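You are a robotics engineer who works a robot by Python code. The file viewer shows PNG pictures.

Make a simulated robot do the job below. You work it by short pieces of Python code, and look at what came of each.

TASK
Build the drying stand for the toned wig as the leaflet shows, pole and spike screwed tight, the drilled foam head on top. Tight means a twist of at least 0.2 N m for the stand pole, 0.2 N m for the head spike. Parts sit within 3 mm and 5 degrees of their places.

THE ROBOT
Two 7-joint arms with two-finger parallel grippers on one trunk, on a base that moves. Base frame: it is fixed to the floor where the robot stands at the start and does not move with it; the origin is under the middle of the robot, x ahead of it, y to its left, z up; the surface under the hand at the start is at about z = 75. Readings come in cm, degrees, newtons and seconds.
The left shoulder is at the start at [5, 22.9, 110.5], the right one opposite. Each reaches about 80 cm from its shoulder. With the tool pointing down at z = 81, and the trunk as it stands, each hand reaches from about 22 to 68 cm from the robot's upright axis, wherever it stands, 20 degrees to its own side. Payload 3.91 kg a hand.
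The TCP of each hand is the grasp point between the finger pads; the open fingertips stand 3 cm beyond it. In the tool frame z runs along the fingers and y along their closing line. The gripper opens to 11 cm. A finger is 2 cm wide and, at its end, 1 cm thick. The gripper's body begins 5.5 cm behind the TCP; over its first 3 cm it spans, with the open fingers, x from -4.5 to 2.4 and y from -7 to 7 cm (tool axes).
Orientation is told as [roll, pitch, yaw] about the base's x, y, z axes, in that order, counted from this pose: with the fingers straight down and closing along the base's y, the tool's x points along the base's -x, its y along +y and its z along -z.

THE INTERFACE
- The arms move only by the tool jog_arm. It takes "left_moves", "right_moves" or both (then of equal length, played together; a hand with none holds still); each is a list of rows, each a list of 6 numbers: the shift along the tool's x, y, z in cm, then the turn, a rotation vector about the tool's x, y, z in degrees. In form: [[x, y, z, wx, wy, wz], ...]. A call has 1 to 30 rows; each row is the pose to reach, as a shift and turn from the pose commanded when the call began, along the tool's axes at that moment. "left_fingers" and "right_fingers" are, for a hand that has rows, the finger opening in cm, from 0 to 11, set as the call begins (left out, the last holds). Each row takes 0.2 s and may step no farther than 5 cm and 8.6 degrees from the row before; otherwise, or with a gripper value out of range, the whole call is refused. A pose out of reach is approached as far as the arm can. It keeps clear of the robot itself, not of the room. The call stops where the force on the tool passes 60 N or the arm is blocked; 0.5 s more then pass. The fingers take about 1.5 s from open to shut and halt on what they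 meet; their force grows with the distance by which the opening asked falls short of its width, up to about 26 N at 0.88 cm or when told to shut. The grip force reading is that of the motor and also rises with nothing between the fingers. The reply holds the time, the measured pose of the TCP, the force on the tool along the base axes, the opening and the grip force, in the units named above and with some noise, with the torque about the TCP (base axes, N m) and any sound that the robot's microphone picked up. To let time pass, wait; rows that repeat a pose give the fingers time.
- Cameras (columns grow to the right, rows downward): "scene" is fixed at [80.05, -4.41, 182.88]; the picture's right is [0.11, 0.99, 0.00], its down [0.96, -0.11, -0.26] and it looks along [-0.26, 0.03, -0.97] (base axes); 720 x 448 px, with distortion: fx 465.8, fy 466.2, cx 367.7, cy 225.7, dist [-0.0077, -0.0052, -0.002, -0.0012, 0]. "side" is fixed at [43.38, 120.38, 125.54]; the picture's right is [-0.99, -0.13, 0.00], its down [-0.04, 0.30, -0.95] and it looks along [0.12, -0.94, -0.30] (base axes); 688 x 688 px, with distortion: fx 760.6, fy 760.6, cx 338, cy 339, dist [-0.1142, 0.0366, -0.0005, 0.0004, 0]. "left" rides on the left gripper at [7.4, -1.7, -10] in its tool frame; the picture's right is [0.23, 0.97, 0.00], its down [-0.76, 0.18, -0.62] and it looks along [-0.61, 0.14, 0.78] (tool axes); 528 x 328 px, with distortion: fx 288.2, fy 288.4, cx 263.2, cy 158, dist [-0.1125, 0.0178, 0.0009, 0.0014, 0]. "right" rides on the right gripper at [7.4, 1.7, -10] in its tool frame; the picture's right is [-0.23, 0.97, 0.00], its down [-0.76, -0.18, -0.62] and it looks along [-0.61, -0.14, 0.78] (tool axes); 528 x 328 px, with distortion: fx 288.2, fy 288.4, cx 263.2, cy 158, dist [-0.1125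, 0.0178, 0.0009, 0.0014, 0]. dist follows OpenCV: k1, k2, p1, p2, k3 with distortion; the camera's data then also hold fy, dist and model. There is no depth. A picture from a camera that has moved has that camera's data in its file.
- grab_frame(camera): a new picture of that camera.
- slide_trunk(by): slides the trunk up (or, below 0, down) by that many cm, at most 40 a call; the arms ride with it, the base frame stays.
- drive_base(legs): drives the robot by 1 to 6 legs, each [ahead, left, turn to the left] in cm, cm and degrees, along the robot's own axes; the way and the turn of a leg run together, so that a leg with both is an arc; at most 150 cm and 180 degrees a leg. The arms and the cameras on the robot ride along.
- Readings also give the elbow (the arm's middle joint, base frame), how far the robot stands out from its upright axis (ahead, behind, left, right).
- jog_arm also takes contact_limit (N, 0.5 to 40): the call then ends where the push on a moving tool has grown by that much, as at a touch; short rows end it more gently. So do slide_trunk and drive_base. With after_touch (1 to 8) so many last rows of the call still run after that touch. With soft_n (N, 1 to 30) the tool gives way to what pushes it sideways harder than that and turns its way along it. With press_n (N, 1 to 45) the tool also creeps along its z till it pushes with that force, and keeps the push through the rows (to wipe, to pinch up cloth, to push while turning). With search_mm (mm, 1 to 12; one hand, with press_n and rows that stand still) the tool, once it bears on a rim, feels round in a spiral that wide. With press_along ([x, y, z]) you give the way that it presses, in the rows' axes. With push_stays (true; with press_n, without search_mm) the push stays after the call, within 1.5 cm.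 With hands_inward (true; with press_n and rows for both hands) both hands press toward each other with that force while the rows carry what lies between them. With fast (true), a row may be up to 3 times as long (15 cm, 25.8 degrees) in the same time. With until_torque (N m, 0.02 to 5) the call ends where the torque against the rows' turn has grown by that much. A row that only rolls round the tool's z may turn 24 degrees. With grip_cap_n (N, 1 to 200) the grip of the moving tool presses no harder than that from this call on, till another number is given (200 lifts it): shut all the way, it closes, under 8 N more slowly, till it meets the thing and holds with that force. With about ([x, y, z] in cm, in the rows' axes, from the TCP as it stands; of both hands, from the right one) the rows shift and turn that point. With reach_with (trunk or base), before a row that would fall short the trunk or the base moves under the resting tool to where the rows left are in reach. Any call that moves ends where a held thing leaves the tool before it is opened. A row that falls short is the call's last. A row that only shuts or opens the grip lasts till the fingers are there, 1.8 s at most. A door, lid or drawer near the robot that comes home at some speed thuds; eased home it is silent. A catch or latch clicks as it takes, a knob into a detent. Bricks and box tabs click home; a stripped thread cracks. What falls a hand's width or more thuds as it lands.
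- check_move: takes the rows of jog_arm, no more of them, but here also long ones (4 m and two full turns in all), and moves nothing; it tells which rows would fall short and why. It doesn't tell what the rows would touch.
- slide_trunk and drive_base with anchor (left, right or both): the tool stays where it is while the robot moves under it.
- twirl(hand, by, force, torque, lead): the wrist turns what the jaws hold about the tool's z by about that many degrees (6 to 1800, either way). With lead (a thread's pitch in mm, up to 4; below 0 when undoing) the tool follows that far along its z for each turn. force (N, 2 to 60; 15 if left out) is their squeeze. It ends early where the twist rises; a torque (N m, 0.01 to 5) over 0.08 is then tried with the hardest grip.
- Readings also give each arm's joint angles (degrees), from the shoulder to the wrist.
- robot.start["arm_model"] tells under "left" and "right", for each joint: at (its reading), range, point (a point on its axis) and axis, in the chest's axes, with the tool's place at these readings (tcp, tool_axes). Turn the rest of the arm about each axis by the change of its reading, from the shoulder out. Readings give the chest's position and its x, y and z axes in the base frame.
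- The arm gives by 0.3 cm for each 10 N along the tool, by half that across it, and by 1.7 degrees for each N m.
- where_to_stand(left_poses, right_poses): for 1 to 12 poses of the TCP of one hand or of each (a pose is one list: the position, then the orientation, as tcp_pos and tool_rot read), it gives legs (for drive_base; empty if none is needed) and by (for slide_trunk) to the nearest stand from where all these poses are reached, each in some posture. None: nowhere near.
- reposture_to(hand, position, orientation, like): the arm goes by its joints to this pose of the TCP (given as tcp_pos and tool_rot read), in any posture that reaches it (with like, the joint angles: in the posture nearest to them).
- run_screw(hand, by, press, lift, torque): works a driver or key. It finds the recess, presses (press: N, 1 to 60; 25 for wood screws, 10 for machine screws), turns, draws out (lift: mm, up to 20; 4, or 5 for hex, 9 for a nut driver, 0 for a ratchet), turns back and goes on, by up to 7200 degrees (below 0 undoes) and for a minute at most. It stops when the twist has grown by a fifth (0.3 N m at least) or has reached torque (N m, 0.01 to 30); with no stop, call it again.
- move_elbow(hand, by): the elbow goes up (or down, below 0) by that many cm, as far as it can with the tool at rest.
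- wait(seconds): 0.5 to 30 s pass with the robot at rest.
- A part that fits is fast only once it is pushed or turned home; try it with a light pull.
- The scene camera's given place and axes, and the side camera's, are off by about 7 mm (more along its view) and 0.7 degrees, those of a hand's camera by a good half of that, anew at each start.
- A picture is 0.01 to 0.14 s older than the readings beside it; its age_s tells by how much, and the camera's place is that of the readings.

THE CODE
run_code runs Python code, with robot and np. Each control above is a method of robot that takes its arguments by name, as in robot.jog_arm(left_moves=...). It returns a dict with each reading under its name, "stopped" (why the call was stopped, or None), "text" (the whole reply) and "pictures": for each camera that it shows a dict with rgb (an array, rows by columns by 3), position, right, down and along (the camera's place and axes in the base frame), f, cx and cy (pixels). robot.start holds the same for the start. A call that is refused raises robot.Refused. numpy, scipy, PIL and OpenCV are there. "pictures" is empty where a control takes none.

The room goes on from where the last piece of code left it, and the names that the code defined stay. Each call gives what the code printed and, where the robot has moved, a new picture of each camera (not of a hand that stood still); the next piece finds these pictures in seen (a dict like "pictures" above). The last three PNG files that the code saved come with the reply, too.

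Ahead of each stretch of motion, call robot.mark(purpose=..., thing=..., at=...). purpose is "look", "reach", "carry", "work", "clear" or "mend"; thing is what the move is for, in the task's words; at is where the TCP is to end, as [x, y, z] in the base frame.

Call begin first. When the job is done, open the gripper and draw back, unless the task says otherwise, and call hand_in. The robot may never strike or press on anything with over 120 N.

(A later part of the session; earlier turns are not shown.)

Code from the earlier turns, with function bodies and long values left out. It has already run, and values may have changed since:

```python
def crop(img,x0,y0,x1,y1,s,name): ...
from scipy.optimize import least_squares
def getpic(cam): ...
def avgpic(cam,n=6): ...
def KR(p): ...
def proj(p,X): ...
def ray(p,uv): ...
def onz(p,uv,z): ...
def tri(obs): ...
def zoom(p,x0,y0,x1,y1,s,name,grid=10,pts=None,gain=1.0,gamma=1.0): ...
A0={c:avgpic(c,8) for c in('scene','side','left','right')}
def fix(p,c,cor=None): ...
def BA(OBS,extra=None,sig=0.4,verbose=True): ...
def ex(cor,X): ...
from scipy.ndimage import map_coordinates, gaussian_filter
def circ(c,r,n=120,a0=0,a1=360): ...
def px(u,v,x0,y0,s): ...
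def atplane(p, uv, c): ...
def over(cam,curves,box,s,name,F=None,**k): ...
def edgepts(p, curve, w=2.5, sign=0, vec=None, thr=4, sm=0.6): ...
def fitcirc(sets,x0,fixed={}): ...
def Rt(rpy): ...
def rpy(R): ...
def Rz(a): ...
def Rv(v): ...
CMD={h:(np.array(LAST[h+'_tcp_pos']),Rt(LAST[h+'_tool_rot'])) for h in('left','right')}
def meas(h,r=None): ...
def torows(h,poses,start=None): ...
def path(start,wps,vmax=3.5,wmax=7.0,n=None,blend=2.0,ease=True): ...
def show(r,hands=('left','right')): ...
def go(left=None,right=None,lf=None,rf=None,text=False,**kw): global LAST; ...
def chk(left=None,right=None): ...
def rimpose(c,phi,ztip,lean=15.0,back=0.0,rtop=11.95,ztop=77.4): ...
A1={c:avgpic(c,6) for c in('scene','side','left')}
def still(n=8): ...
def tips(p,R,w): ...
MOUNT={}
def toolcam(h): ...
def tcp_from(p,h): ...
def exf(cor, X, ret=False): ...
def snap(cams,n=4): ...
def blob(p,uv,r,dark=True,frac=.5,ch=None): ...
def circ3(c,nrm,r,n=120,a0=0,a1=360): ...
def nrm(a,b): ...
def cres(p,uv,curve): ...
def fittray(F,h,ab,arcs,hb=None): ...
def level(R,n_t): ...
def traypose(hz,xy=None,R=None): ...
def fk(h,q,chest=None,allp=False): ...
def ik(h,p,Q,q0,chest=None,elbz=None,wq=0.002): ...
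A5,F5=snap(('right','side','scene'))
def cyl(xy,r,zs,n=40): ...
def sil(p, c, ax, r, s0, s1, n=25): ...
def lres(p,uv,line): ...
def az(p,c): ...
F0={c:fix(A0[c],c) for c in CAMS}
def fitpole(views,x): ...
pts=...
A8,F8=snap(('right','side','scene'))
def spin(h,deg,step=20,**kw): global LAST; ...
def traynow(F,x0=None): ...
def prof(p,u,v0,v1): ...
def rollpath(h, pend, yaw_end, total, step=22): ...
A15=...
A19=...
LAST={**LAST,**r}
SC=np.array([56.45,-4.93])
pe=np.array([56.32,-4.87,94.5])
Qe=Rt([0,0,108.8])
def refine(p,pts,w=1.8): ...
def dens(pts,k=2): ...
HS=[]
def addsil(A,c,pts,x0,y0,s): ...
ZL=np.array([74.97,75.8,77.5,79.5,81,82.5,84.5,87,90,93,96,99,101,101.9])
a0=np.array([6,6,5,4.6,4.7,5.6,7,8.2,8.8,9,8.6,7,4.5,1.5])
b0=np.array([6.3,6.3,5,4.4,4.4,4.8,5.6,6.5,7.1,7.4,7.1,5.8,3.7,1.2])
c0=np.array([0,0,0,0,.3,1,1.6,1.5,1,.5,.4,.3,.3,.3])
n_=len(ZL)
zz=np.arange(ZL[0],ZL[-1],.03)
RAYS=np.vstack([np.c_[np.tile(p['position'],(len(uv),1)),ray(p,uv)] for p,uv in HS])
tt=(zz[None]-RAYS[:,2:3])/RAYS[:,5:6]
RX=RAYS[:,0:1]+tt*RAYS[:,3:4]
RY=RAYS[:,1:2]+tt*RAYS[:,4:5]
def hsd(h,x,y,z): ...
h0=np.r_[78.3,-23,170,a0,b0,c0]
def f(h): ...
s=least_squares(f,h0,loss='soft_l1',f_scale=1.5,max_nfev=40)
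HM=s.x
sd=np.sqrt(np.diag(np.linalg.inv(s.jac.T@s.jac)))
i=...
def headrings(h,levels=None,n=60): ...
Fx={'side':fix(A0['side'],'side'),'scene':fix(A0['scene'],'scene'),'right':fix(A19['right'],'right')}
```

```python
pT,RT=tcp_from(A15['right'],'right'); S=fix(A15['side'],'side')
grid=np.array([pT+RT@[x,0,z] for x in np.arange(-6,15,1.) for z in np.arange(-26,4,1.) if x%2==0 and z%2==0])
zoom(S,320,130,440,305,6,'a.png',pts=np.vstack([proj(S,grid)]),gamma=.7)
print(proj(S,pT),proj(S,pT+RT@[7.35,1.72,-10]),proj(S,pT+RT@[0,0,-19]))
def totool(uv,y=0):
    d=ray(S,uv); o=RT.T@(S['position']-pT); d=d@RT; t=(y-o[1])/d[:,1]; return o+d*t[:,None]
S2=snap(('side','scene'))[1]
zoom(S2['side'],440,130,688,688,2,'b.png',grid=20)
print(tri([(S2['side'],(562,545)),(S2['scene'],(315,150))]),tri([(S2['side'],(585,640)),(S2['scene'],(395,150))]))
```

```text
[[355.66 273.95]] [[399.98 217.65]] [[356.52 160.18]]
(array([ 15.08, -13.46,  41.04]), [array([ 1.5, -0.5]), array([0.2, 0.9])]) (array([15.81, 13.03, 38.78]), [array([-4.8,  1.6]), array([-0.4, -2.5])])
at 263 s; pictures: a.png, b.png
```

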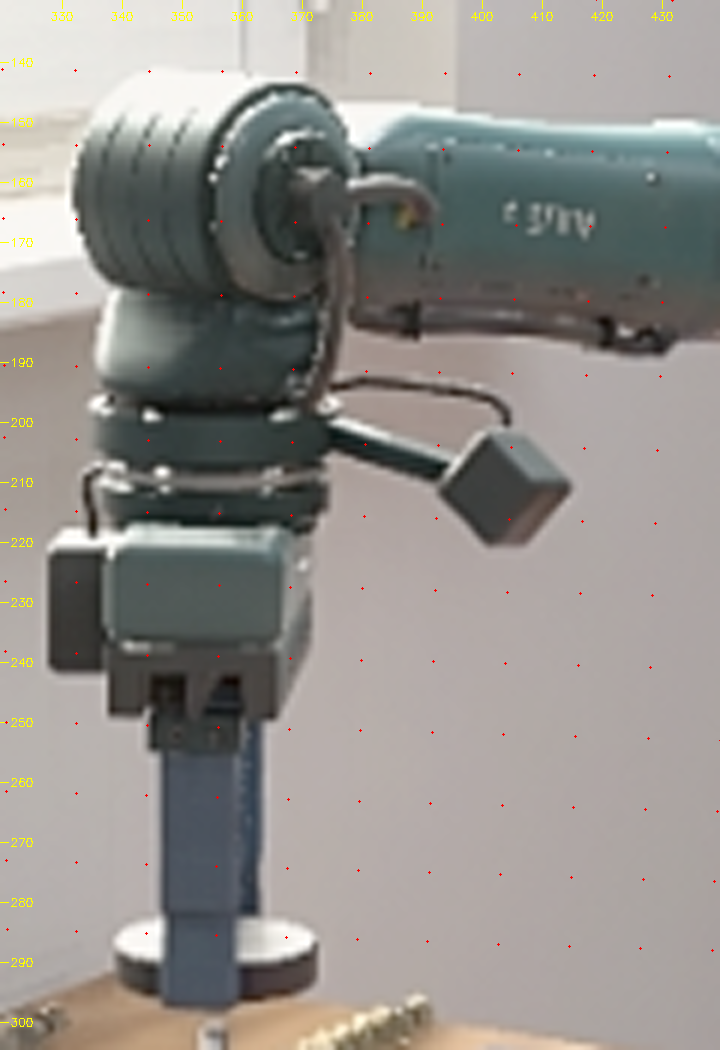

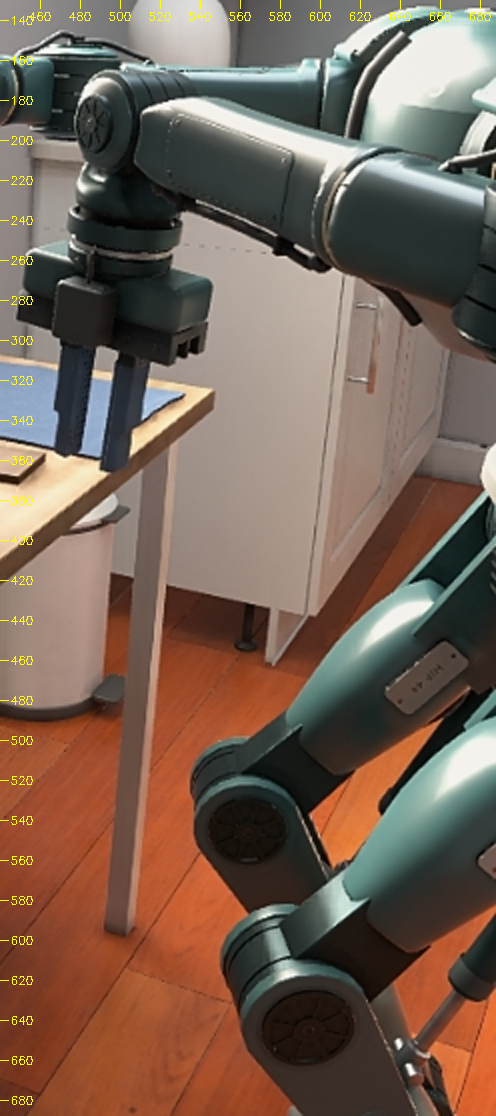

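```python
def boxpts(x,y,z,n=6):
    g=np.stack(np.meshgrid(np.linspace(*x,n),np.linspace(*y,2*n),np.linspace(*z,n)),-1).reshape(-1,3); return g
def cylpts(r,z0,z1): return np.vstack([circ([0,0,z],r,16) for z in np.linspace(z0,z1,5)])
_,Rm=KR(toolcam('right'))
camb=boxpts((-1.4,1.4),(-1.4,1.4),(-2.7,0.1),4)@Rm+MOUNT['right']['position']
def handpts(w):
    return dict(body=boxpts((-2.6,2.6),(-7,7),(-10.5,-5.5)),box=boxpts((-4.5,-2.5),(-2.5,2.5),(-9.8,-5.9)),wrist=cylpts(3.4,-16,-10),cam=camb,
      fing=np.vstack([boxpts((-1,1),sorted((s*w/2,s*(w/2+1.2))),(-4.5,3),5) for s in(1,-1)]),slid=np.vstack([boxpts((-1.3,1.3),sorted((s*(w/2-.2),s*(w/2+1.8))),(-5.5,-4.4),3) for s in(1,-1)]))
ZH=np.arange(75,101.8,.4); HP=np.vstack(headrings(HM,ZH,90))
from scipy.spatial import cKDTree
HT=cKDTree(HP)
def headdist(Q):
    d=HT.query(Q)[0]; ins=(hsd(HM,Q[:,0],Q[:,1],Q[:,2])<0)&(Q[:,2]<102)&(Q[:,2]>75); return np.where(ins,-d,d)
def sideR(psi,th):
    z=np.array([np.cos(np.radians(psi))*np.cos(np.radians(th)),np.sin(np.radians(psi))*np.cos(np.radians(th)),-np.sin(np.radians(th))])
    y=np.array([np.sin(np.radians(psi)),-np.cos(np.radians(psi)),0]); return np.c_[np.cross(y,z),y,z]
NC=np.array([78.42,-22.83])
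def neckpose(psi,th,short,z):
    R=sideR(psi,th); return np.r_[NC,z]-R[:,2]*short,R
for psi in(20,35,50):
  for th in(0,5,10):
    for short in(.6,1.2):
        p,R=neckpose(psi,th,short,80.7); hp_=handpts(11); o={k:round(float(headdist(v@R.T+p).min()),1) for k,v in hp_.items()}
        print(psi,th,short,o,'low',round(min((v@R.T+p)[:,2].min() for v in hp_.values())-75,1),'wrist',p-R[:,2]*19)
```

```text
20 0 0.6 {'body': 0.1, 'box': 0.1, 'wrist': 3.0, 'cam': 1.1, 'fing': 1.1, 'slid': 1.8} low 1.2 wrist [ 60.   -29.53  80.7 ]
20 0 1.2 {'body': 0.5, 'box': 0.5, 'wrist': 3.6, 'cam': 1.6, 'fing': 1.0, 'slid': 2.0} low 1.2 wrist [ 59.44 -29.74  80.7 ]
20 5 0.6 {'body': -0.5, 'box': 0.7, 'wrist': 2.3, 'cam': 0.3, 'fing': 1.1, 'slid': 1.4} low 1.8 wrist [ 60.07 -29.51  82.41]
20 5 1.2 {'body': -0.2, 'box': 1.2, 'wrist': 2.9, 'cam': 0.8, 'fing': 1.0, 'slid': 1.6} low 1.8 wrist [ 59.51 -29.71  82.46]
20 10 0.6 {'body': -1.1, 'box': 1.4, 'wrist': 1.6, 'cam': -0.7, 'fing': 1.0, 'slid': 1.1} low 2.4 wrist [ 60.28 -29.43  84.1 ]
20 10 1.2 {'body': -0.8, 'box': 1.9, 'wrist': 2.1, 'cam': -0.2, 'fing': 1.0, 'slid': 1.1} low 2.5 wrist [ 59.73 -29.63  84.21]
35 0 0.6 {'body': 0.4, 'box': 0.3, 'wrist': 3.7, 'cam': 1.6, 'fing': 1.0, 'slid': 1.7} low 1.2 wrist [ 62.36 -34.07  80.7 ]
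35 0 1.2 {'body': 0.7, 'box': 0.6, 'wrist': 4.2, 'cam': 2.1, 'fing': 0.9, 'slid': 1.9} low 1.2 wrist [ 61.87 -34.42  80.7 ]
35 5 0.6 {'body': -0.4, 'box': 0.9, 'wrist': 3.0, 'cam': 0.7, 'fing': 1.0, 'slid': 1.3} low 1.8 wrist [ 62.43 -34.03  82.41]
35 5 1.2 {'body': 0.2, 'box': 1.3, 'wrist': 3.5, 'cam': 1.3, 'fing': 0.9, 'slid': 1.5} low 1.8 wrist [ 61.94 -34.37  82.46]
35 10 0.6 {'body': -0.8, 'box': 1.5, 'wrist': 2.3, 'cam': -0.2, 'fing': 0.9, 'slid': 0.9} low 2.4 wrist [ 62.61 -33.9   84.1 ]
35 10 1.2 {'body': -0.5, 'box': 2.0, 'wrist': 2.8, 'cam': 0.4, 'fing': 0.9, 'slid': 1.0} low 2.5 wrist [ 62.12 -34.24  84.21]
50 0 0.6 {'body': 0.6, 'box': 0.4, 'wrist': 4.4, 'cam': 2.0, 'fing': 0.9, 'slid': 1.7} low 1.2 wrist [ 65.82 -37.84  80.7 ]
50 0 1.2 {'body': 1.1, 'box': 0.9, 'wrist': 4.9, 'cam': 2.6, 'fing': 0.8, 'slid': 2.0} low 1.2 wrist [ 65.44 -38.3   80.7 ]
50 5 0.6 {'body': 0.2, 'box': 1.0, 'wrist': 3.7, 'cam': 1.2, 'fing': 0.9, 'slid': 1.3} low 1.8 wrist [ 65.87 -37.79  82.41]
50 5 1.2 {'body': 0.6, 'box': 1.5, 'wrist': 4.3, 'cam': 1.7, 'fing': 0.8, 'slid': 1.5} low 1.8 wrist [ 65.49 -38.25  82.46]
50 10 0.6 {'body': -0.5, 'box': 1.7, 'wrist': 3.1, 'cam': 0.4, 'fing': 0.8, 'slid': 0.9} low 2.4 wrist [ 66.01 -37.62  84.1 ]
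50 10 1.2 {'body': -0.3, 'box': 2.2, 'wrist': 3.6, 'cam': 0.9, 'fing': 0.8, 'slid': 1.0} low 2.5 wrist [ 65.63 -38.07  84.21]
at 263 s; pictures: none, as the robot has not moved
```

```python
PSI,TH,SH,ZG=40,1.5,1.4,80.65
gH=neckpose(PSI,TH,SH,ZG); p,R=gH; hp_=handpts(11); print({k:round(float(headdist(v@R.T+p).min()),1) for k,v in hp_.items()},gH[0],rpy(R))
print('braid',onz(F0['scene'],[(137,317),(205,338),(88,335),(156,357)],75.5))
def standpose(psi2,dz):
    Rr=Rz(psi2-PSI); return np.r_[SC,0]+Rr@(gH[0]-np.r_[HM[:2],0])+[0,0,90.62-74.97+dz],Rr@gH[1]
preH=(gH[0]-gH[1][:,2]*9+[0,0,1.5],gH[1])
for dx,dy,cz in[(6,0,111),(9,0,111),(12,0,111),(8,0,101),(10,-5,111)]:
    ch=(np.array([dx,dy,cz]),np.eye(3)); print('base',dx,dy,cz)
    q=np.array([70,50,-80,50,-20,40,0.])
    for nm,(p,R) in[('pre',preH),('grasp',gH),('lift',(gH[0]+[0,0,24],gH[1])),('hover',standpose(PSI,8.5)),('seat',standpose(PSI,0)),('back',(standpose(PSI,0)[0]-gH[1][:,2]*10,gH[1]))]:
        q,e,pts=ik('right',p,R,q,chest=ch,elbz=(cz+pts[5][2])/2-1 if nm!='pre' else 96,wq=.004); print('  ',nm,np.round(q),round(e,2),pts[3])
```

```text
{'body': 0.9, 'box': 1.1, 'wrist': 4.4, 'cam': 2.2, 'fing': 0.9, 'slid': 1.9} [ 77.35 -23.73  80.69] [   0.    88.5 -140. ]
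braid [[ 67.01 -55.09  75.5 ]
 [ 73.42 -39.84  75.5 ]
 [ 69.81 -66.07  75.5 ]
 [ 76.34 -50.81  75.5 ]]
base 6 0 111
   pre [  41.   42.  -53.   54.   -5.   39. -120.] 0.01 [ 27.87 -42.46  93.74]
   grasp [  57.   17.  -57.   11.   -8.   53. -123.] 0.06 [ 36.88 -30.32  95.5 ]
   lift [ 58.  35. -36.  64. -67.  33. -59.] 0.02 [ 33.77 -39.89  98.43]
   hover [  43.   43.  -48.  127. -164.   35.   45.] 0.09 [ 28.11 -42.99  94.61]
   seat [  22.   35.  -39.  121. -164.   25.   26.] 0.1 [ 22.4  -39.73  87.5 ]
   back [   2.   50.  -25.  136. -164.   20.   30.] 0.06 [ 13.52 -46.08  90.47]
base 9 0 111
   pre [  35.   47.  -50.   64.   -3.   35. -122.] 0.01 [ 27.9  -44.47  93.49]
   grasp [  50.   31.  -65.   40.    6.   39. -128.] 0.01 [ 35.67 -37.36  94.07]
   lift [ 56.  43. -42.  75. -63.  27. -55.] 0.02 [ 34.28 -43.13  98.96]
   hover [  36.   42.  -43.  133. -164.   39.   41.] 0.12 [ 29.34 -42.63  92.54]
   seat [  15.   34.  -35.  127. -164.   28.   22.] 0.11 [ 22.61 -39.2   86.  ]
   back [  -7.   49.  -20.  141. -164.   20.   26.] 0.06 [ 13.35 -45.77  89.98]
base 12 0 111
   pre [  28.   51.  -45.   73.   -3.   32. -123.] 0.01 [ 28.03 -45.95  93.33]
   grasp [  46.   38.  -65.   54.   11.   34. -132.] 0.0 [ 35.89 -40.56  93.79]
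   lift [ 52.  49. -43.  84. -64.  23. -50.] 0.03 [ 34.9  -45.34  99.11]
   hover [  29.   40.  -38.  139. -164.   44.   37.] 0.15 [ 30.38 -41.83  90.31]
   seat [   8.   32.  -31.  132. -164.   30.   18.] 0.1 [ 22.56 -38.44  84.68]
   back [ -15.   48.  -16.  144. -164.   17.   23.] 0.99 [ 13.39 -45.57  90.07]
base 8 0 101
   pre [  55.   59.  -71.   77.   15.   26. -123.] 0.02 [ 27.84 -48.43  91.35]
   grasp [  63.   42.  -79.   59.   18.   28. -125.] 0.0 [ 34.84 -42.23  90.3 ]
   lift [ 71.  44. -47.  72. -70.  32. -40.] 0.02 [ 35.62 -43.21  94.59]
   hover [  82.   52.  -71.  131. -158.   41.   68.] 0.02 [ 33.27 -46.32  98.63]
   seat [  45.   45.  -49.  131. -164.   39.   48.] 0.17 [ 30.15 -43.74  85.62]
   back [  29.   66.  -36.  144. -164.   28.   55.] 1.68 [ 21.18 -50.7   89.81]
base 10 -5 111
   pre [  32.   45.  -48.   73.   -4.   26. -124.] 0.02 [ 28.19 -48.8   92.18]
   grasp [  49.   31.  -67.   50.   13.   30. -135.] 0.01 [ 36.1  -42.41  93.41]
   lift [ 56.  42. -46.  81. -76.  21. -40.] 0.03 [ 35.79 -47.44  98.72]
   hover [  26.   20.  -35.  132. -164.   51.   20.] 0.19 [ 29.63 -37.29  85.25]
   seat [  10.   17.  -32.  126. -164.   35.    6.] 0.09 [ 22.03 -35.84  81.8 ]
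   back [  -6.   33.  -25.  143. -164.   31.   13.] 0.07 [ 14.23 -43.89  84.38]
at 263 s; pictures: none, as the robot has not moved
```

```python
def standd(Q):
    r=np.hypot(Q[:,0]-SC[0],Q[:,1]-SC[1]); z=Q[:,2]
    def cy(R_,z1): return np.hypot(np.maximum(r-R_,0),np.maximum(z-z1,0))
    return np.minimum.reduce([cy(12.2,80.3),cy(2.9,90.7),cy(1.25,98)])
def audit(poses,w,q0,chest=None,head=True,every=1):
    q=np.array(q0,float); hp_=np.vstack(list(handpts(w).values())); 
    for i,(p,R) in enumerate(poses):
        q,e,pts=ik('right',p,R,q,chest=chest,wq=.004)
        if i%every and i!=len(poses)-1: continue
        Q=hp_@R.T+p; fa=np.linspace(pts[3],pts[5],12)
        print(i,p,'head',round(float(headdist(Q).min()),1),'stand',round(float(standd(Q).min()),1),'low',round(Q[:,2].min()-75,1),'fa',round(float(standd(fa).min()-4),1),np.round(q),round(e,2))
    return q
DRV=9.0
p0,Q=CMD['right']
stage=(gH[0]-gH[1][:,2]*13.5+[-DRV,0,2.8],gH[1])
def mix(yaw,pit):
    ax=np.array([np.sin(np.radians(PSI)),-np.cos(np.radians(PSI)),0]); return Rv(ax*pit)@Rt([0,0,yaw])
print(np.round(mix(180+PSI,90-TH)-gH[1],3))
psw=path((p0,Q),[(p0+[0,0,9],mix(120,0)),(np.array([56.5,-17,101]),mix(160,28)),(np.array([57,-28,92]),mix(200,66)),stage],blend=3.5,wmax=7.4,vmax=3.4)
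print(len(psw)); audit(psw,11,LAST['right_joint angles'],every=2); chk(right=psw);
```

```text
[[ 0.  0.  0.]
 [ 0. -0.  0.]
 [ 0. -0. -0.]]
26
0 [56.28 -4.94 94.99] head 15.0 stand 2.5 low 17.0 fa 11.9 [ 91.  11. -85.  62. -92.  94. 125.] 0.0
2 [56.28 -4.94 97.8 ] head 16.2 stand 4.1 low 19.8 fa 14.5 [ 93.  11. -84.  61. -90.  97. 120.] 0.0
4 [ 56.29  -5.26 102.74] head 17.6 stand 4.3 low 24.7 fa 19.1 [ 98.  10. -82.  58. -88. 102. 109.] 0.0
6 [ 56.34  -8.37 102.89] head 16.6 stand 3.7 low 24.0 fa 20.0 [ 97.  20. -81.  72. -91.  95. 101.] 0.0
8 [ 56.41 -11.93 102.11] head 15.1 stand 3.4 low 22.4 fa 20.3 [ 94.  30. -79.  83. -94.  88.  90.] 0.0
10 [ 56.47 -15.49 101.32] head 13.1 stand 4.3 low 20.9 fa 21.7 [ 90.  40. -77.  90. -95.  79.  75.] 0.0
12 [ 56.58 -18.67  99.63] head 11.1 stand 5.7 low 18.9 fa 22.9 [ 85.  49. -76.  97. -98.  68.  62.] 0.0
14 [ 56.71 -21.55  97.28] head 9.6 stand 8.0 low 16.6 fa 24.3 [  79.   58.  -76.  102. -102.   53.   50.] 0.0
16 [ 56.84 -24.44  94.91] head 9.0 stand 10.3 low 14.7 fa 26.8 [  71.   65.  -76.  103. -100.   35.   32.] 0.0
18 [ 56.98 -27.3   92.51] head 9.0 stand 12.4 low 13.1 fa 27.1 [ 59.  68. -69.  98. -78.  22.  -5.] 0.01
20 [ 57.37 -29.61  89.02] head 9.6 stand 9.9 low 10.9 fa 25.8 [ 31.  61. -41.  91. -54.  22. -52.] 0.0
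22 [ 57.78 -31.39  85.71] head 10.6 stand 8.5 low 6.7 fa 25.4 [ 18.  47. -21.  80. -46.  33. -83.] 0.0
24 [ 57.98 -32.29  84.05] head 11.2 stand 8.6 low 4.7 fa 25.8 [ 17.  41. -15.  73. -43.  40. -96.] 0.0
25 [ 58.01 -32.4   83.84] head 11.3 stand 8.6 low 4.5 fa 25.8 [ 17.  40. -14.  72. -43.  41. -97.] 0.0
every row is in reach
at 263 s; pictures: scene, side
```

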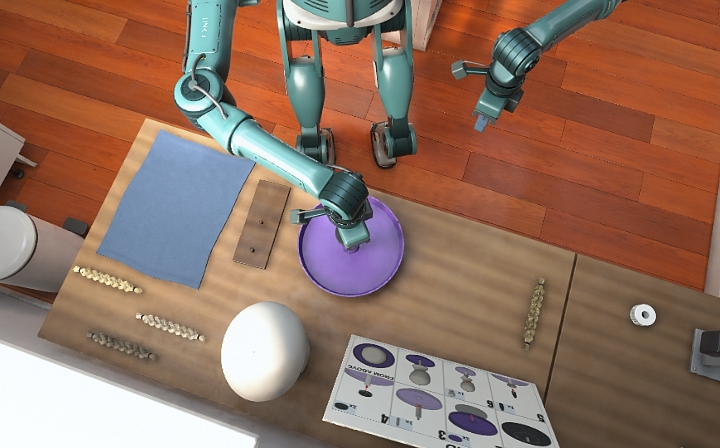

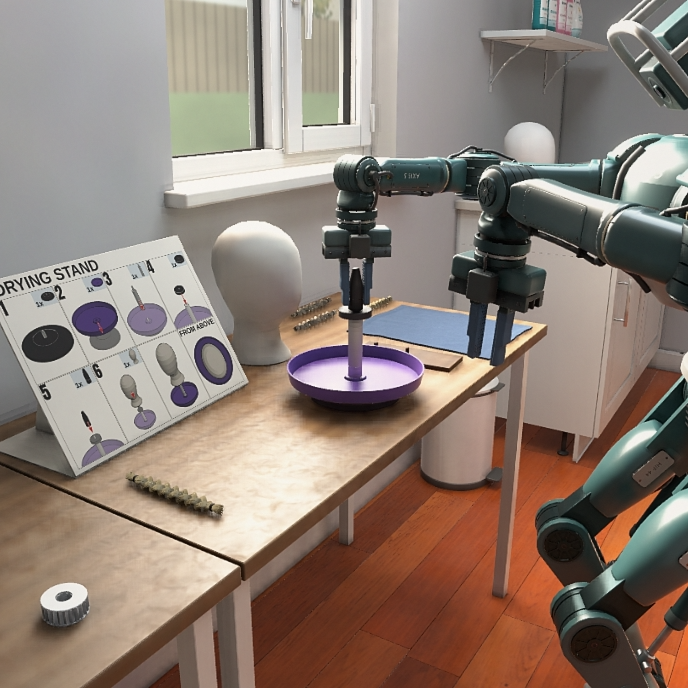

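```python
robot.mark(purpose='clear',thing='head spike',at=[float(p0[0]),float(p0[1]),103.5])
r=go(right=[(p0,Q)],rf=11)
robot.mark(purpose='reach',thing='drilled foam head',at=[float(v) for v in gH[0]])
r=go(right=psw)
```

```text
t 263.9 stopped: None
  right [56.28, -4.95, 94.64] [-0.2, -0.1, 105.7] F [0.2, 0.4, 0.6] T [0.01, -0.01, 0.0] w 11.01 gf 0.0 q [90.2, 10.9, -85.4, 61.7, -92.0, 94.1, 125.2] elb [36.0, -26.83, 111.19]
   {"right joints allow a turn about the tool's z of": [40.0, -290.0], 'trunk travel left (down, up)': [-33.3, 17.0], 'robot x, y, heading': [0.23, 0.19, 0.2], 'chest position': [-0.05, -0.02, 111.25]}
t 269.4 stopped: None
  right [58.06, -32.37, 83.8] [-3.0, 88.5, -142.9] F [-0.2, -0.3, -0.5] T [0.01, -0.04, 0.02] w 11.01 gf 0.2 q [17.8, 42.6, -18.4, 72.1, -37.4, 39.6, -100.2] elb [13.94, -43.64, 89.47]
   {"right joints allow a turn about the tool's z of": [320.0, -80.0], 'trunk travel left (down, up)': [-33.3, 17.0], 'robot x, y, heading': [0.23, 0.19, 0.2], 'chest position': [-0.05, -0.02, 111.25]}
at 269 s; pictures: scene, right, side
```

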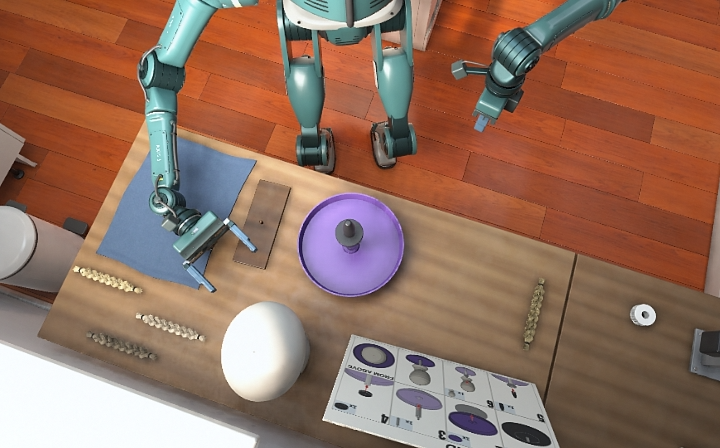

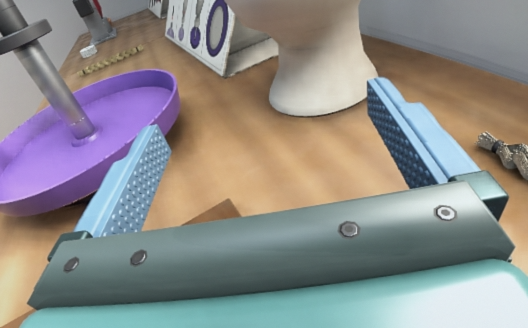

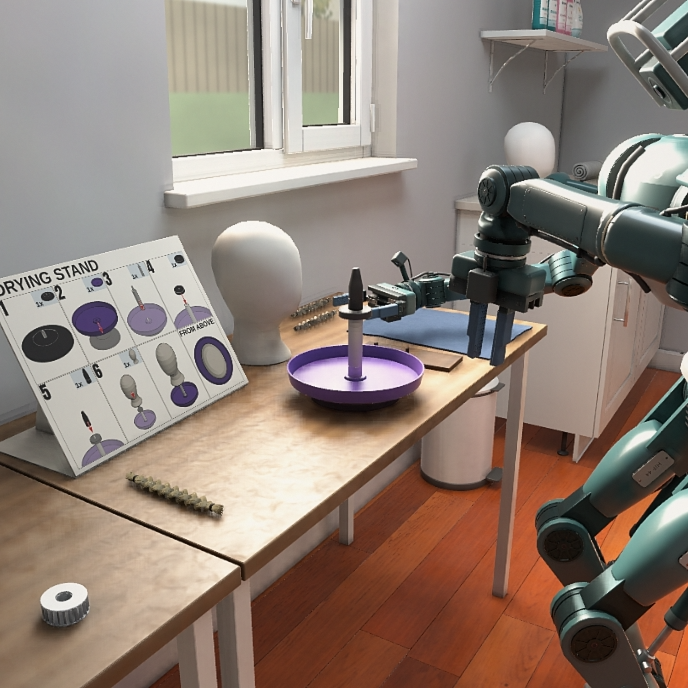

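```python
A23,F23=snap(('right','side','scene'),8)
over('right',headrings(HM,[74.97,75.8,77.5,79.5,81,82.5,84.5,87]),(220,0,400,130),6,'a.png',F=F23)
cur=cyl(SC,2.87,[90.62])+cyl(SC,.6,[97.88],16)
over('scene',cur,(325,208,375,258),18,'b.png',F=F23,gamma=.7,grid=5)
sh=np.array([-DRV,0,0])
for PSI2 in(55,70,85):
    hov=standpose(PSI2,8.6); seat=standpose(PSI2,0)
    route=[preH,gH,(gH[0]+[-1,-1,10],gH[1]),(gH[0]+[-7,2,23],Rz((PSI2-PSI)*.3)@gH[1]),hov,seat,(seat[0]-seat[1][:,2]*11,seat[1])]
    full=path((CMD['right'][0]-sh,CMD['right'][1]),route,n=28,ease=False,blend=0)
    print('PSI2',PSI2); chk(right=[(p+sh,R) for p,R in full])
    q=np.array(LAST['right_joint angles'])
    for i,(p,R) in enumerate(full):
        q,e,pts=ik('right',p+sh,R,q,wq=.004)
        if i%3==0: print('   ',i,p,np.round(q),round(e,2),pts[3]-sh)
```

```text
PSI2 55
every row is in reach
    0 [ 69.09 -30.66  82.99] [  22.   39.  -21.   67.  -39.   40. -101.] 0.0 [ 25.04 -41.82  89.23]
    3 [ 75.46 -25.31  81.16] [  36.   26.  -25.   48.  -42.   42. -106.] 0.0 [ 31.93 -35.92  89.5 ]
    6 [ 76.75 -24.33  86.65] [ 39.  30. -30.  56. -45.  35. -96.] 0.0 [ 32.42 -37.69  91.11]
    9 [ 74.52 -23.82  94.64] [ 41.  42. -38.  75. -48.  27. -79.] 0.0 [ 30.9  -42.74  94.37]
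    12 [ 71.03 -22.07 102.22] [ 49.  53. -47.  90. -51.  20. -62.] 0.0 [ 29.82 -46.83  99.34]
    15 [ 65.69 -16.69 104.09] [ 56.  59. -59. 105. -56.  10. -49.] 0.0 [ 28.91 -48.72 102.54]
    18 [ 59.92 -10.44 104.59] [ 80.  62. -90. 118. -51.  -6. -48.] 0.0 [ 30.19 -49.24 108.32]
    21 [ 55.87  -6.05 102.39] [  84.   58. -100.  124.  -47.  -16.  -54.] 0.0 [ 32.02 -48.08 108.85]
    24 [54.45 -8.07 96.4 ] [ 66.  61. -92. 122. -73. -15. -39.] 0.0 [ 29.28 -49.03 104.3 ]
    27 [ 49.56 -15.06  96.62] [  69.   78.  -99.  130. -110.  -18.   -4.] 0.0 [ 21.56 -52.86 107.92]
PSI2 70
every row is in reach
    0 [ 69.08 -30.67  82.99] [  22.   39.  -21.   67.  -39.   40. -101.] 0.0 [ 25.04 -41.83  89.23]
    3 [ 75.43 -25.34  81.17] [  36.   26.  -25.   48.  -42.   42. -106.] 0.0 [ 31.89 -35.95  89.49]
    6 [ 76.76 -24.32  86.57] [ 39.  30. -30.  56. -45.  35. -96.] 0.0 [ 32.44 -37.64  91.08]
    9 [ 74.57 -23.84  94.54] [ 42.  41. -37.  73. -47.  29. -80.] 0.0 [ 31.11 -42.51  94.31]
    12 [ 71.08 -22.1  102.09] [ 48.  51. -43.  87. -49.  27. -65.] 0.0 [ 30.25 -46.05  98.44]
    15 [ 65.84 -16.78 104.08] [ 49.  54. -46.  99. -50.  26. -60.] 0.0 [ 29.41 -47.16  99.48]
    18 [ 60.13 -10.51 104.59] [ 50.  54. -51. 109. -53.  23. -55.] 0.0 [ 29.64 -47.15  99.76]
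    21 [ 56.18  -6.16 102.33] [ 48.  52. -54. 114. -55.  22. -57.] 0.0 [ 29.91 -46.19  98.25]
    24 [55.32 -8.51 96.4 ] [ 32.  51. -45. 111. -49.  27. -72.] 0.0 [ 26.22 -46.03  94.5 ]
    27 [ 52.42 -16.5   96.62] [ 16.  61. -28. 114. -35.  36. -83.] 0.0 [ 20.04 -49.63  96.6 ]
PSI2 85
every row is in reach
    0 [ 69.07 -30.67  82.99] [  22.   39.  -21.   67.  -39.   40. -101.] 0.0 [ 25.03 -41.83  89.24]
    3 [ 75.4  -25.36  81.18] [  36.   26.  -25.   48.  -42.   42. -106.] 0.0 [ 31.86 -35.98  89.48]
    6 [ 76.77 -24.31  86.51] [ 39.  30. -30.  56. -45.  35. -96.] 0.0 [ 32.45 -37.61  91.07]
    9 [ 74.6  -23.86  94.47] [ 42.  41. -36.  72. -47.  31. -80.] 0.0 [ 31.33 -42.29  94.28]
    12 [ 71.13 -22.12 102.  ] [ 48.  49. -40.  83. -47.  34. -69.] 0.0 [ 30.84 -45.35  97.95]
    15 [ 65.99 -16.84 104.08] [ 48.  50. -41.  92. -46.  39. -66.] 0.0 [ 30.61 -45.78  98.39]
    18 [ 60.36 -10.52 104.59] [ 49.  48. -44.  99. -45.  43. -65.] 0.0 [ 31.37 -44.87  97.84]
    21 [ 56.5   -6.19 102.28] [ 47.  44. -46. 101. -45.  46. -68.] 0.0 [ 31.87 -43.33  96.16]
    24 [56.28 -8.71 96.4 ] [ 38.  44. -44.  97. -42.  50. -79.] 0.0 [ 29.34 -43.63  93.95]
    27 [ 55.55 -17.15  96.62] [ 33.  53. -36.  94. -34.  61. -84.] 0.0 [ 25.93 -47.03  95.75]
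at 269 s; pictures: scene, side, a.png, b.png
```

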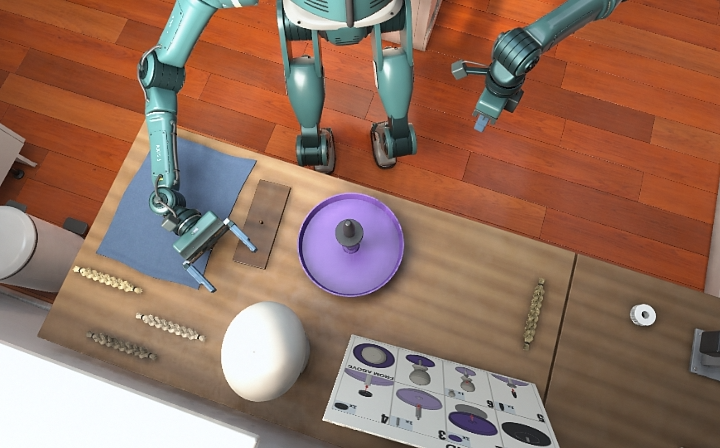

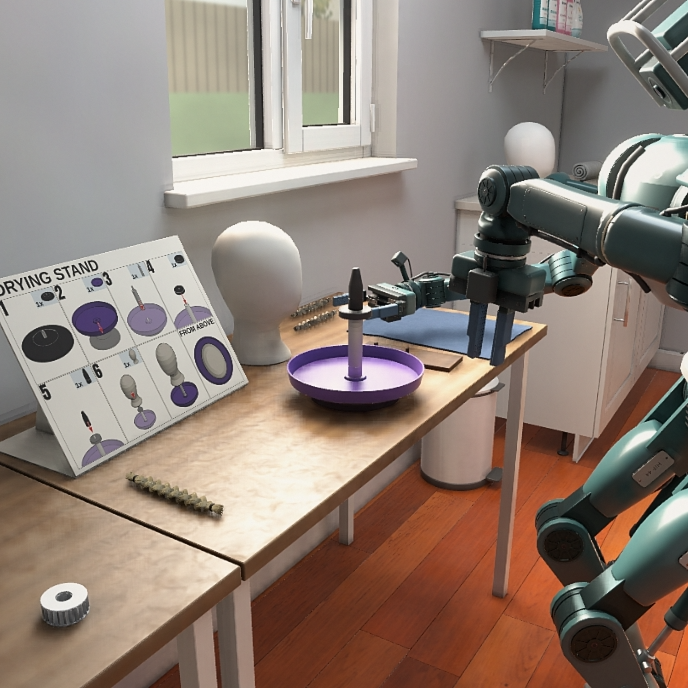

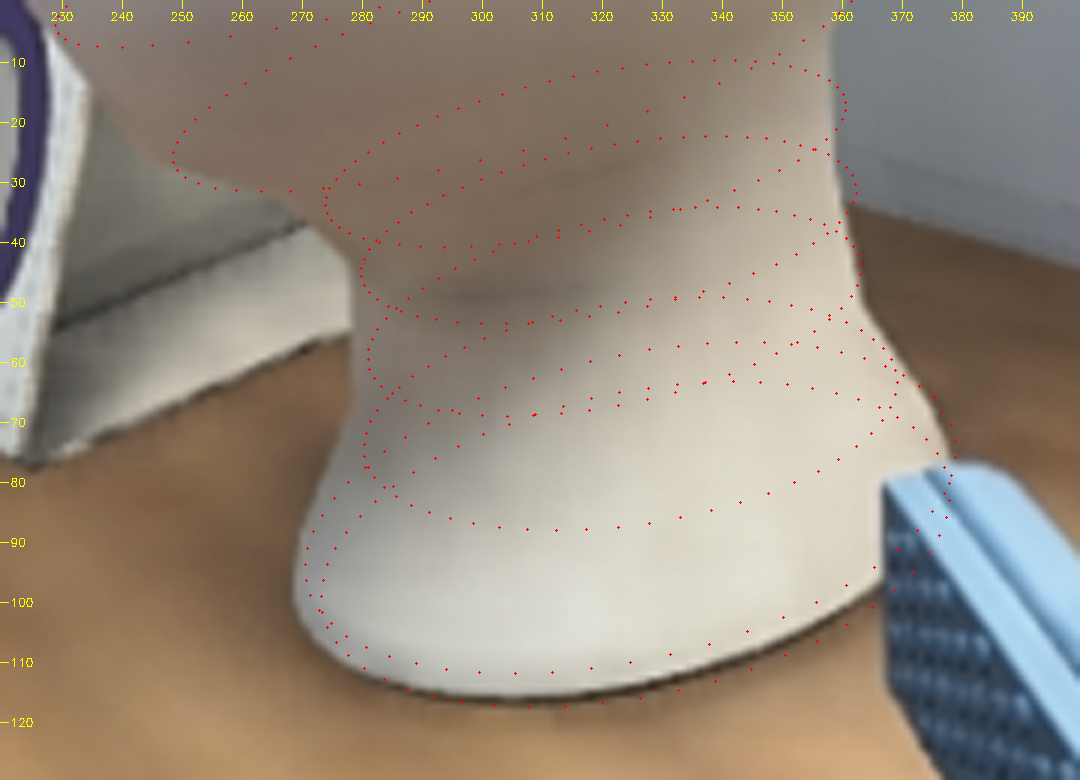

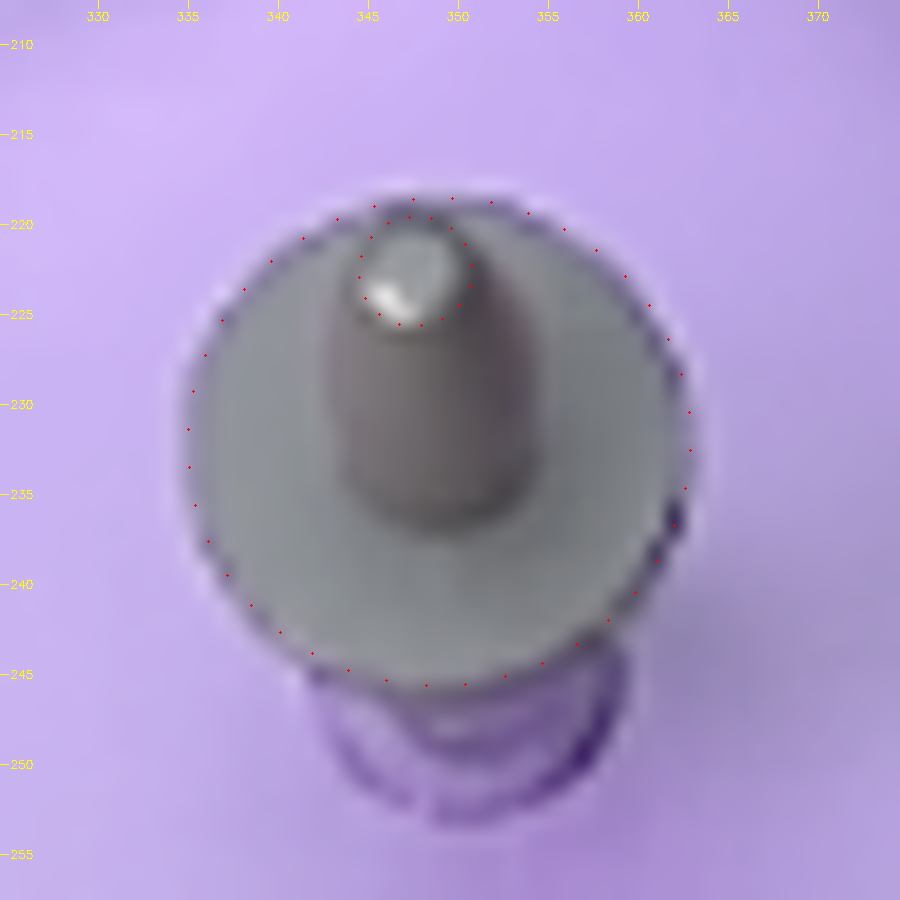

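```python
r=robot.drive_base(legs=[[DRV,0,0]]); LAST={**LAST,**r}; show(r)
for h in('left','right'): CMD[h]=meas(h)
A24,F24=snap(('right','side','scene'),8)
print(tcp_from(A24['right'],'right')[0],rpy(tcp_from(A24['right'],'right')[1]))
over('right',headrings(HM,[74.97,75.8,77.5,79.5,81,82.5,84.5,87]),(140,0,380,190),5,'a.png',F=F24);
```

```text
t 270.8 stopped: None
  left [45.04, 25.98, 96.05] [-5.1, 0.0, 55.2] F [-0.2, 0.1, -1.1] T [0.01, -0.02, 0.0] w 2.4 gf 0.1 q [91.0, 70.1, -83.0, 128.5, -86.9, 91.3, -66.2] elb [26.38, 51.55, 111.84]
  right [67.03, -32.25, 83.85] [-3.4, 88.3, -143.4] F [0.8, 0.8, 0.2] T [-0.02, -0.01, 0.0] w 11.01 gf 0.1 q [17.9, 42.7, -18.5, 72.0, -37.4, 39.6, -100.1] elb [23.1, -43.51, 89.84]
   {'trunk travel left (down, up)': [-33.3, 17.0], 'robot x, y, heading': [9.06, -0.09, 0.3], 'chest position': [8.9, 0.07, 111.28]}
[ 67.05 -32.11  83.66] [  -1.92   88.39 -141.92]
at 271 s; pictures: scene, right, left, side, a.png
```

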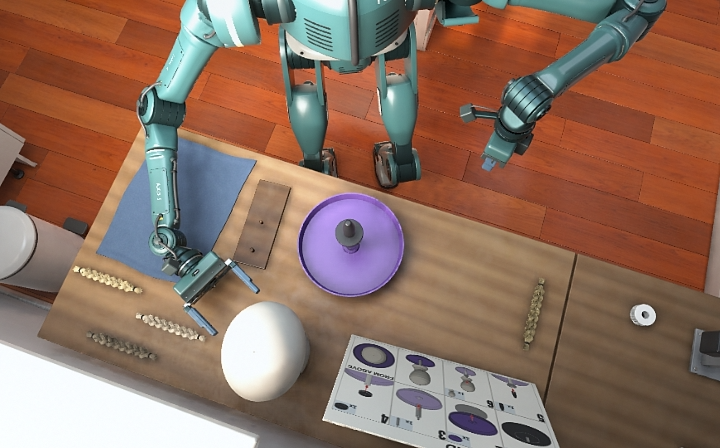

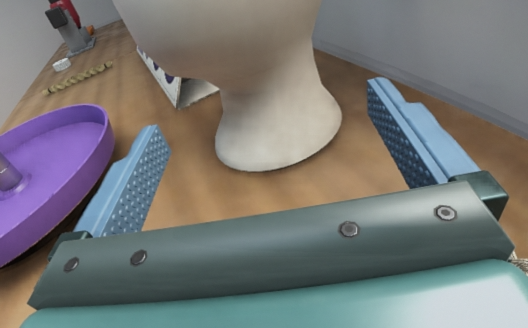

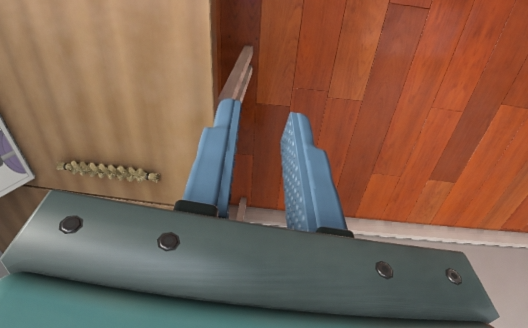

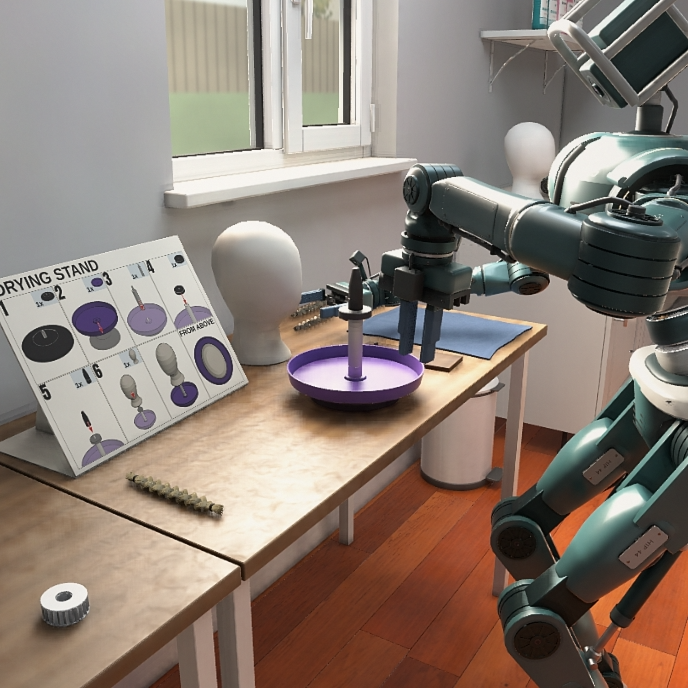

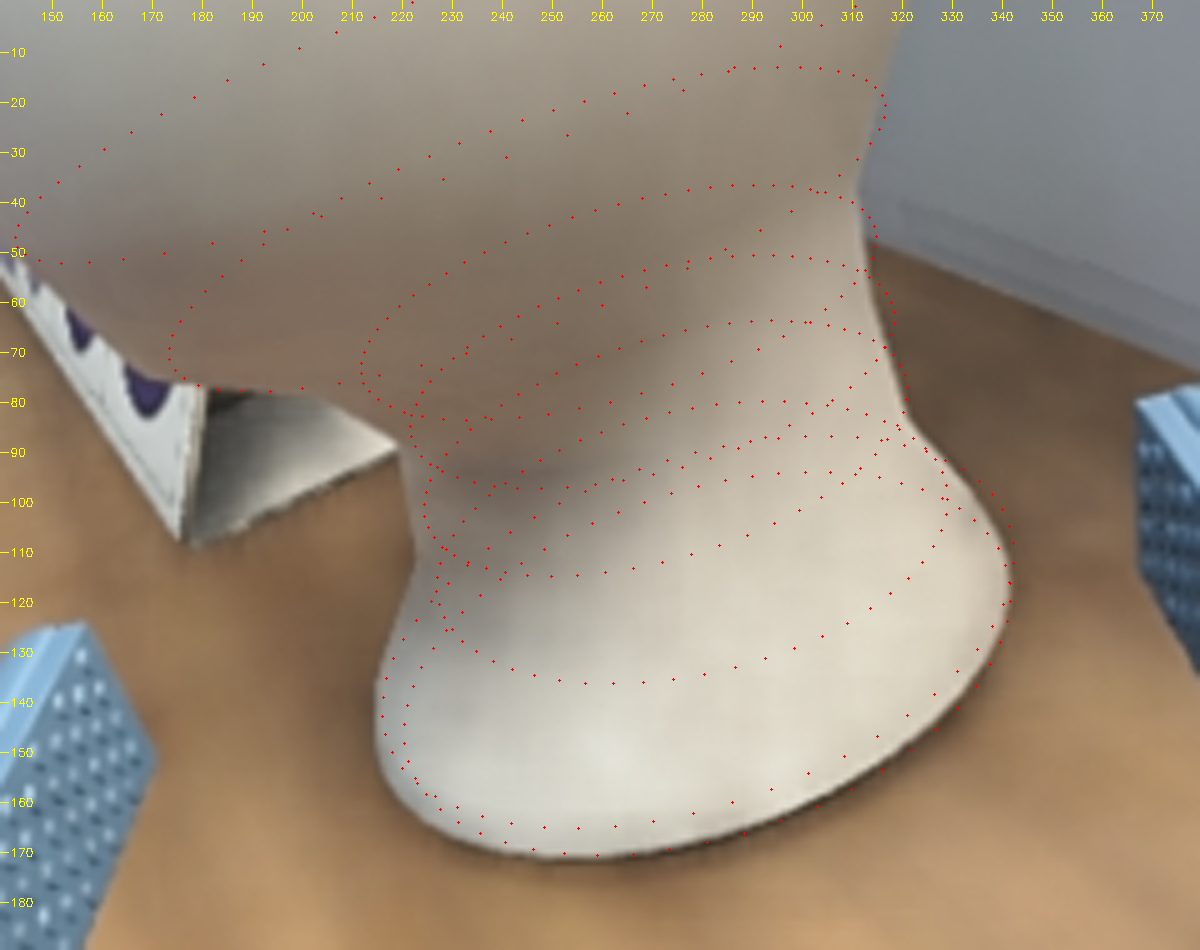

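```python
HS=HS[:15]
addsil(A23,'right',[(60,52),(92,88),(145,155),(190,180),(275,202),(320,232),(345,258)],220,0,6)
addsil(A23,'right',[(351,290),(352,350),(354,405),(335,455),(305,520),(293,585),(310,640),(370,680),(470,698),(600,692),(740,657),(860,592)],220,0,6)
addsil(A23,'right',[(948,450),(928,405),(885,342),(860,290),(845,200),(835,110),(832,30)],220,0,6)
addsil(A24,'right',[(25,258),(90,322),(160,378),(240,388),(320,398),(390,438)],140,0,5)
addsil(A24,'right',[(402,465),(410,520),(416,570),(395,630),(376,700),(381,765),(420,820),(500,852),(600,858),(720,838),(840,792),(940,722),(995,650),(1011,580),(995,525),(950,468),(908,415),(885,330),(867,250),(858,195)],140,0,5)
addsil(A24,'right',[(864,160),(880,100),(900,25)],140,0,5)
ZLo,HMo=ZL,HM
ZL=np.array([74.97,75.7,76.8,78,79.3,80.6,81.7,82.8,84.5,87,90,93,96,99,101,101.9]); no=len(ZLo); n_=len(ZL)
h0=np.r_[HMo[:3],np.concatenate([np.interp(ZL,ZLo,HMo[3+k*no:3+(k+1)*no]) for k in range(3)])]
RAYS=np.vstack([np.c_[np.tile(p['position'],(len(uv),1)),ray(p,uv)] for p,uv in HS])
tt=(zz[None]-RAYS[:,2:3])/RAYS[:,5:6]; RX=RAYS[:,0:1]+tt*RAYS[:,3:4]; RY=RAYS[:,1:2]+tt*RAYS[:,4:5]
def f(h):
    d=(h-h0)[3:].reshape(3,n_)
    return np.r_[hsd(h,RX,RY,zz[None]).min(1)/.1,d.ravel()/.8,np.diff(d,axis=1).ravel()/.4,h[3+2*n_:3+2*n_+2]/.02]
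s=least_squares(f,h0,loss='soft_l1',f_scale=1.5,max_nfev=30); HM=s.x
print(HM[:3]); print(np.c_[ZL,HM[3:].reshape(3,n_).T])
HP=np.vstack(headrings(HM,ZH,90)); HT=cKDTree(HP)
R=sideR(PSI,TH)
for z in(79,79.7,80.4,81.1,81.8):
    g_=headrings(HM,[z],360)[0]; y=g_@R[:,1]; d=(g_[:,:2]-HM[:2])@R[:2,2]
    print(z,'width',round(y.max()-y.min(),2),'mid',round((y.max()+y.min())/2-np.r_[HM[:2],z]@R[:,1],2),'contact depth',d[y.argmax()].round(2),d[y.argmin()].round(2))
for zg in(80.2,80.5,80.8):
  for sh_ in(1.2,1.6):
    NC=HM[:2].copy(); p,R=neckpose(PSI,TH,sh_,zg); print(zg,sh_,{k:round(float(headdist(v@R.T+p).min()),1) for k,v in handpts(11).items()},'closed',round(float(headdist(handpts(9.2)['slid']@R.T+p).min()),1))
```

```text
[ 77.94 -22.67 172.93]
[[ 74.97   6.12   5.4    0.  ]
 [ 75.7    6.89   6.05   0.  ]
 [ 76.8    5.81   5.61  -0.4 ]
 [ 78.     4.99   5.01  -0.3 ]
 [ 79.3    4.84   4.46  -0.32]
 [ 80.6    4.66   4.24  -0.36]
 [ 81.7    4.7    4.11  -0.25]
 [ 82.8    4.93   4.15   0.06]
 [ 84.5    6.56   4.83   1.03]
 [ 87.     7.98   5.88   1.07]
 [ 90.     8.42   7.2    0.41]
 [ 93.     8.97   7.43   0.13]
 [ 96.     8.75   7.65  -0.17]
 [ 99.     7.75   6.2   -0.33]
 [101.     5.41   5.11  -0.5 ]
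 [101.9    3.14   5.19  -1.37]]
79 width 9.49 mid 0.23 contact depth 0.52 -0.09
79.7 width 9.21 mid 0.24 contact depth 0.66 -0.21
80.4 width 9.0 mid 0.26 contact depth 0.68 -0.2
81.1 width 8.91 mid 0.23 contact depth 0.69 -0.26
81.8 width 8.9 mid 0.17 contact depth 0.75 -0.45
80.2 1.2 {'body': 1.3, 'box': 0.9, 'wrist': 4.7, 'cam': 2.3, 'fing': 0.6, 'slid': 2.5} closed 2.1
80.2 1.6 {'body': 1.6, 'box': 1.3, 'wrist': 5.0, 'cam': 2.7, 'fing': 0.6, 'slid': 2.6} closed 2.3
80.5 1.2 {'body': 1.1, 'box': 0.9, 'wrist': 4.6, 'cam': 2.3, 'fing': 0.7, 'slid': 2.2} closed 1.9
80.5 1.6 {'body': 1.3, 'box': 1.3, 'wrist': 4.9, 'cam': 2.7, 'fing': 0.7, 'slid': 2.4} closed 2.1
80.8 1.2 {'body': 0.9, 'box': 1.1, 'wrist': 4.4, 'cam': 2.2, 'fing': 0.7, 'slid': 1.9} closed 1.7
80.8 1.6 {'body': 1.2, 'box': 1.4, 'wrist': 4.8, 'cam': 2.6, 'fing': 0.7, 'slid': 2.1} closed 1.8
at 271 s; pictures: none, as the robot has not moved
```

```python
R=sideR(PSI,TH); NC=HM[:2]+0.24*R[:2,1]; gH=neckpose(PSI,TH,1.25,80.55)
CMD['right']=(np.array([67.0,-32.25,83.8]),sideR(40.05,1.6))
ps=path(CMD['right'],[(gH[0]-R[:,2]*8+[0,0,.3],R),gH],vmax=1.8,blend=2.5)
audit(ps,11,LAST['right_joint angles'])
r=go(right=ps)
A25,F25=snap(('right','side','scene'),6)
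pT,RT=tcp_from(A25['right'],'right'); print(gH[0],pT,RT[:,2],RT[:,0])
over('right',headrings(HM,[75.7,78,79.3,80.6,81.7,82.8,84.5]),(60,0,460,240),3,'a.png',F=F25); over('side',headrings(HM,[75.7,80.6,93]),(200,270,380,380),6,'b.png',F=F25);
```

```text
0 [ 67.26 -32.02  83.62] head 4.5 stand 9.9 low 4.3 fa 23.6 [  19.   42.  -19.   71.  -38.   40. -100.] 0.0
1 [ 68.05 -31.34  83.09] head 3.9 stand 9.6 low 3.8 fa 22.7 [  20.   40.  -20.   69.  -38.   40. -101.] 0.0
2 [ 69.1  -30.44  82.39] head 3.1 stand 9.2 low 3.0 fa 21.7 [  23.   38.  -21.   66.  -39.   40. -102.] 0.0
3 [ 70.15 -29.54  81.72] head 2.5 stand 8.9 low 2.4 fa 20.7 [  25.   36.  -22.   63.  -40.   41. -103.] 0.0
4 [ 71.25 -28.61  81.22] head 2.2 stand 8.8 low 1.9 fa 19.7 [  27.   34.  -23.   59.  -40.   41. -104.] 0.0
5 [ 72.4  -27.63  80.99] head 1.8 stand 8.8 low 1.6 fa 18.7 [  29.   31.  -23.   56.  -41.   41. -105.] 0.0
6 [ 73.58 -26.64  80.88] head 1.4 stand 8.7 low 1.5 fa 17.6 [  32.   29.  -24.   53.  -42.   42. -106.] 0.0
7 [ 74.76 -25.65  80.78] head 1.0 stand 8.5 low 1.4 fa 16.6 [  35.   27.  -25.   49.  -42.   42. -107.] 0.0
8 [ 75.94 -24.66  80.68] head 0.9 stand 8.3 low 1.3 fa 15.5 [  37.   25.  -25.   45.  -42.   43. -108.] 0.0
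9 [ 76.84 -23.9   80.61] head 0.9 stand 8.2 low 1.3 fa 14.8 [  39.   23.  -25.   41.  -43.   43. -109.] 0.0
10 [ 77.14 -23.65  80.58] head 0.9 stand 8.2 low 1.2 fa 14.5 [  40.   22.  -25.   40.  -43.   44. -110.] 0.0
t 273.4 stopped: None
  right [77.09, -23.55, 80.62] [-2.2, 88.5, -142.1] F [-0.4, -0.4, -0.5] T [0.01, 0.01, -0.01] w 11.01 gf 0.1 q [39.9, 22.2, -25.3, 40.4, -43.1, 43.3, -109.3] elb [34.01, -33.7, 89.87]
   {"right joints allow a turn about the tool's z of": [310.0, -70.0], 'trunk travel left (down, up)': [-33.3, 17.0], 'robot x, y, heading': [9.11, -0.09, 0.3], 'chest position': [8.92, 0.07, 111.28]}
[ 77.14 -23.65  80.58] [ 77.17 -23.44  80.69] [ 0.76  0.65 -0.03] [0.02 0.02 1.  ]
at 273 s; pictures: scene, right, side, a.png, b.png
```

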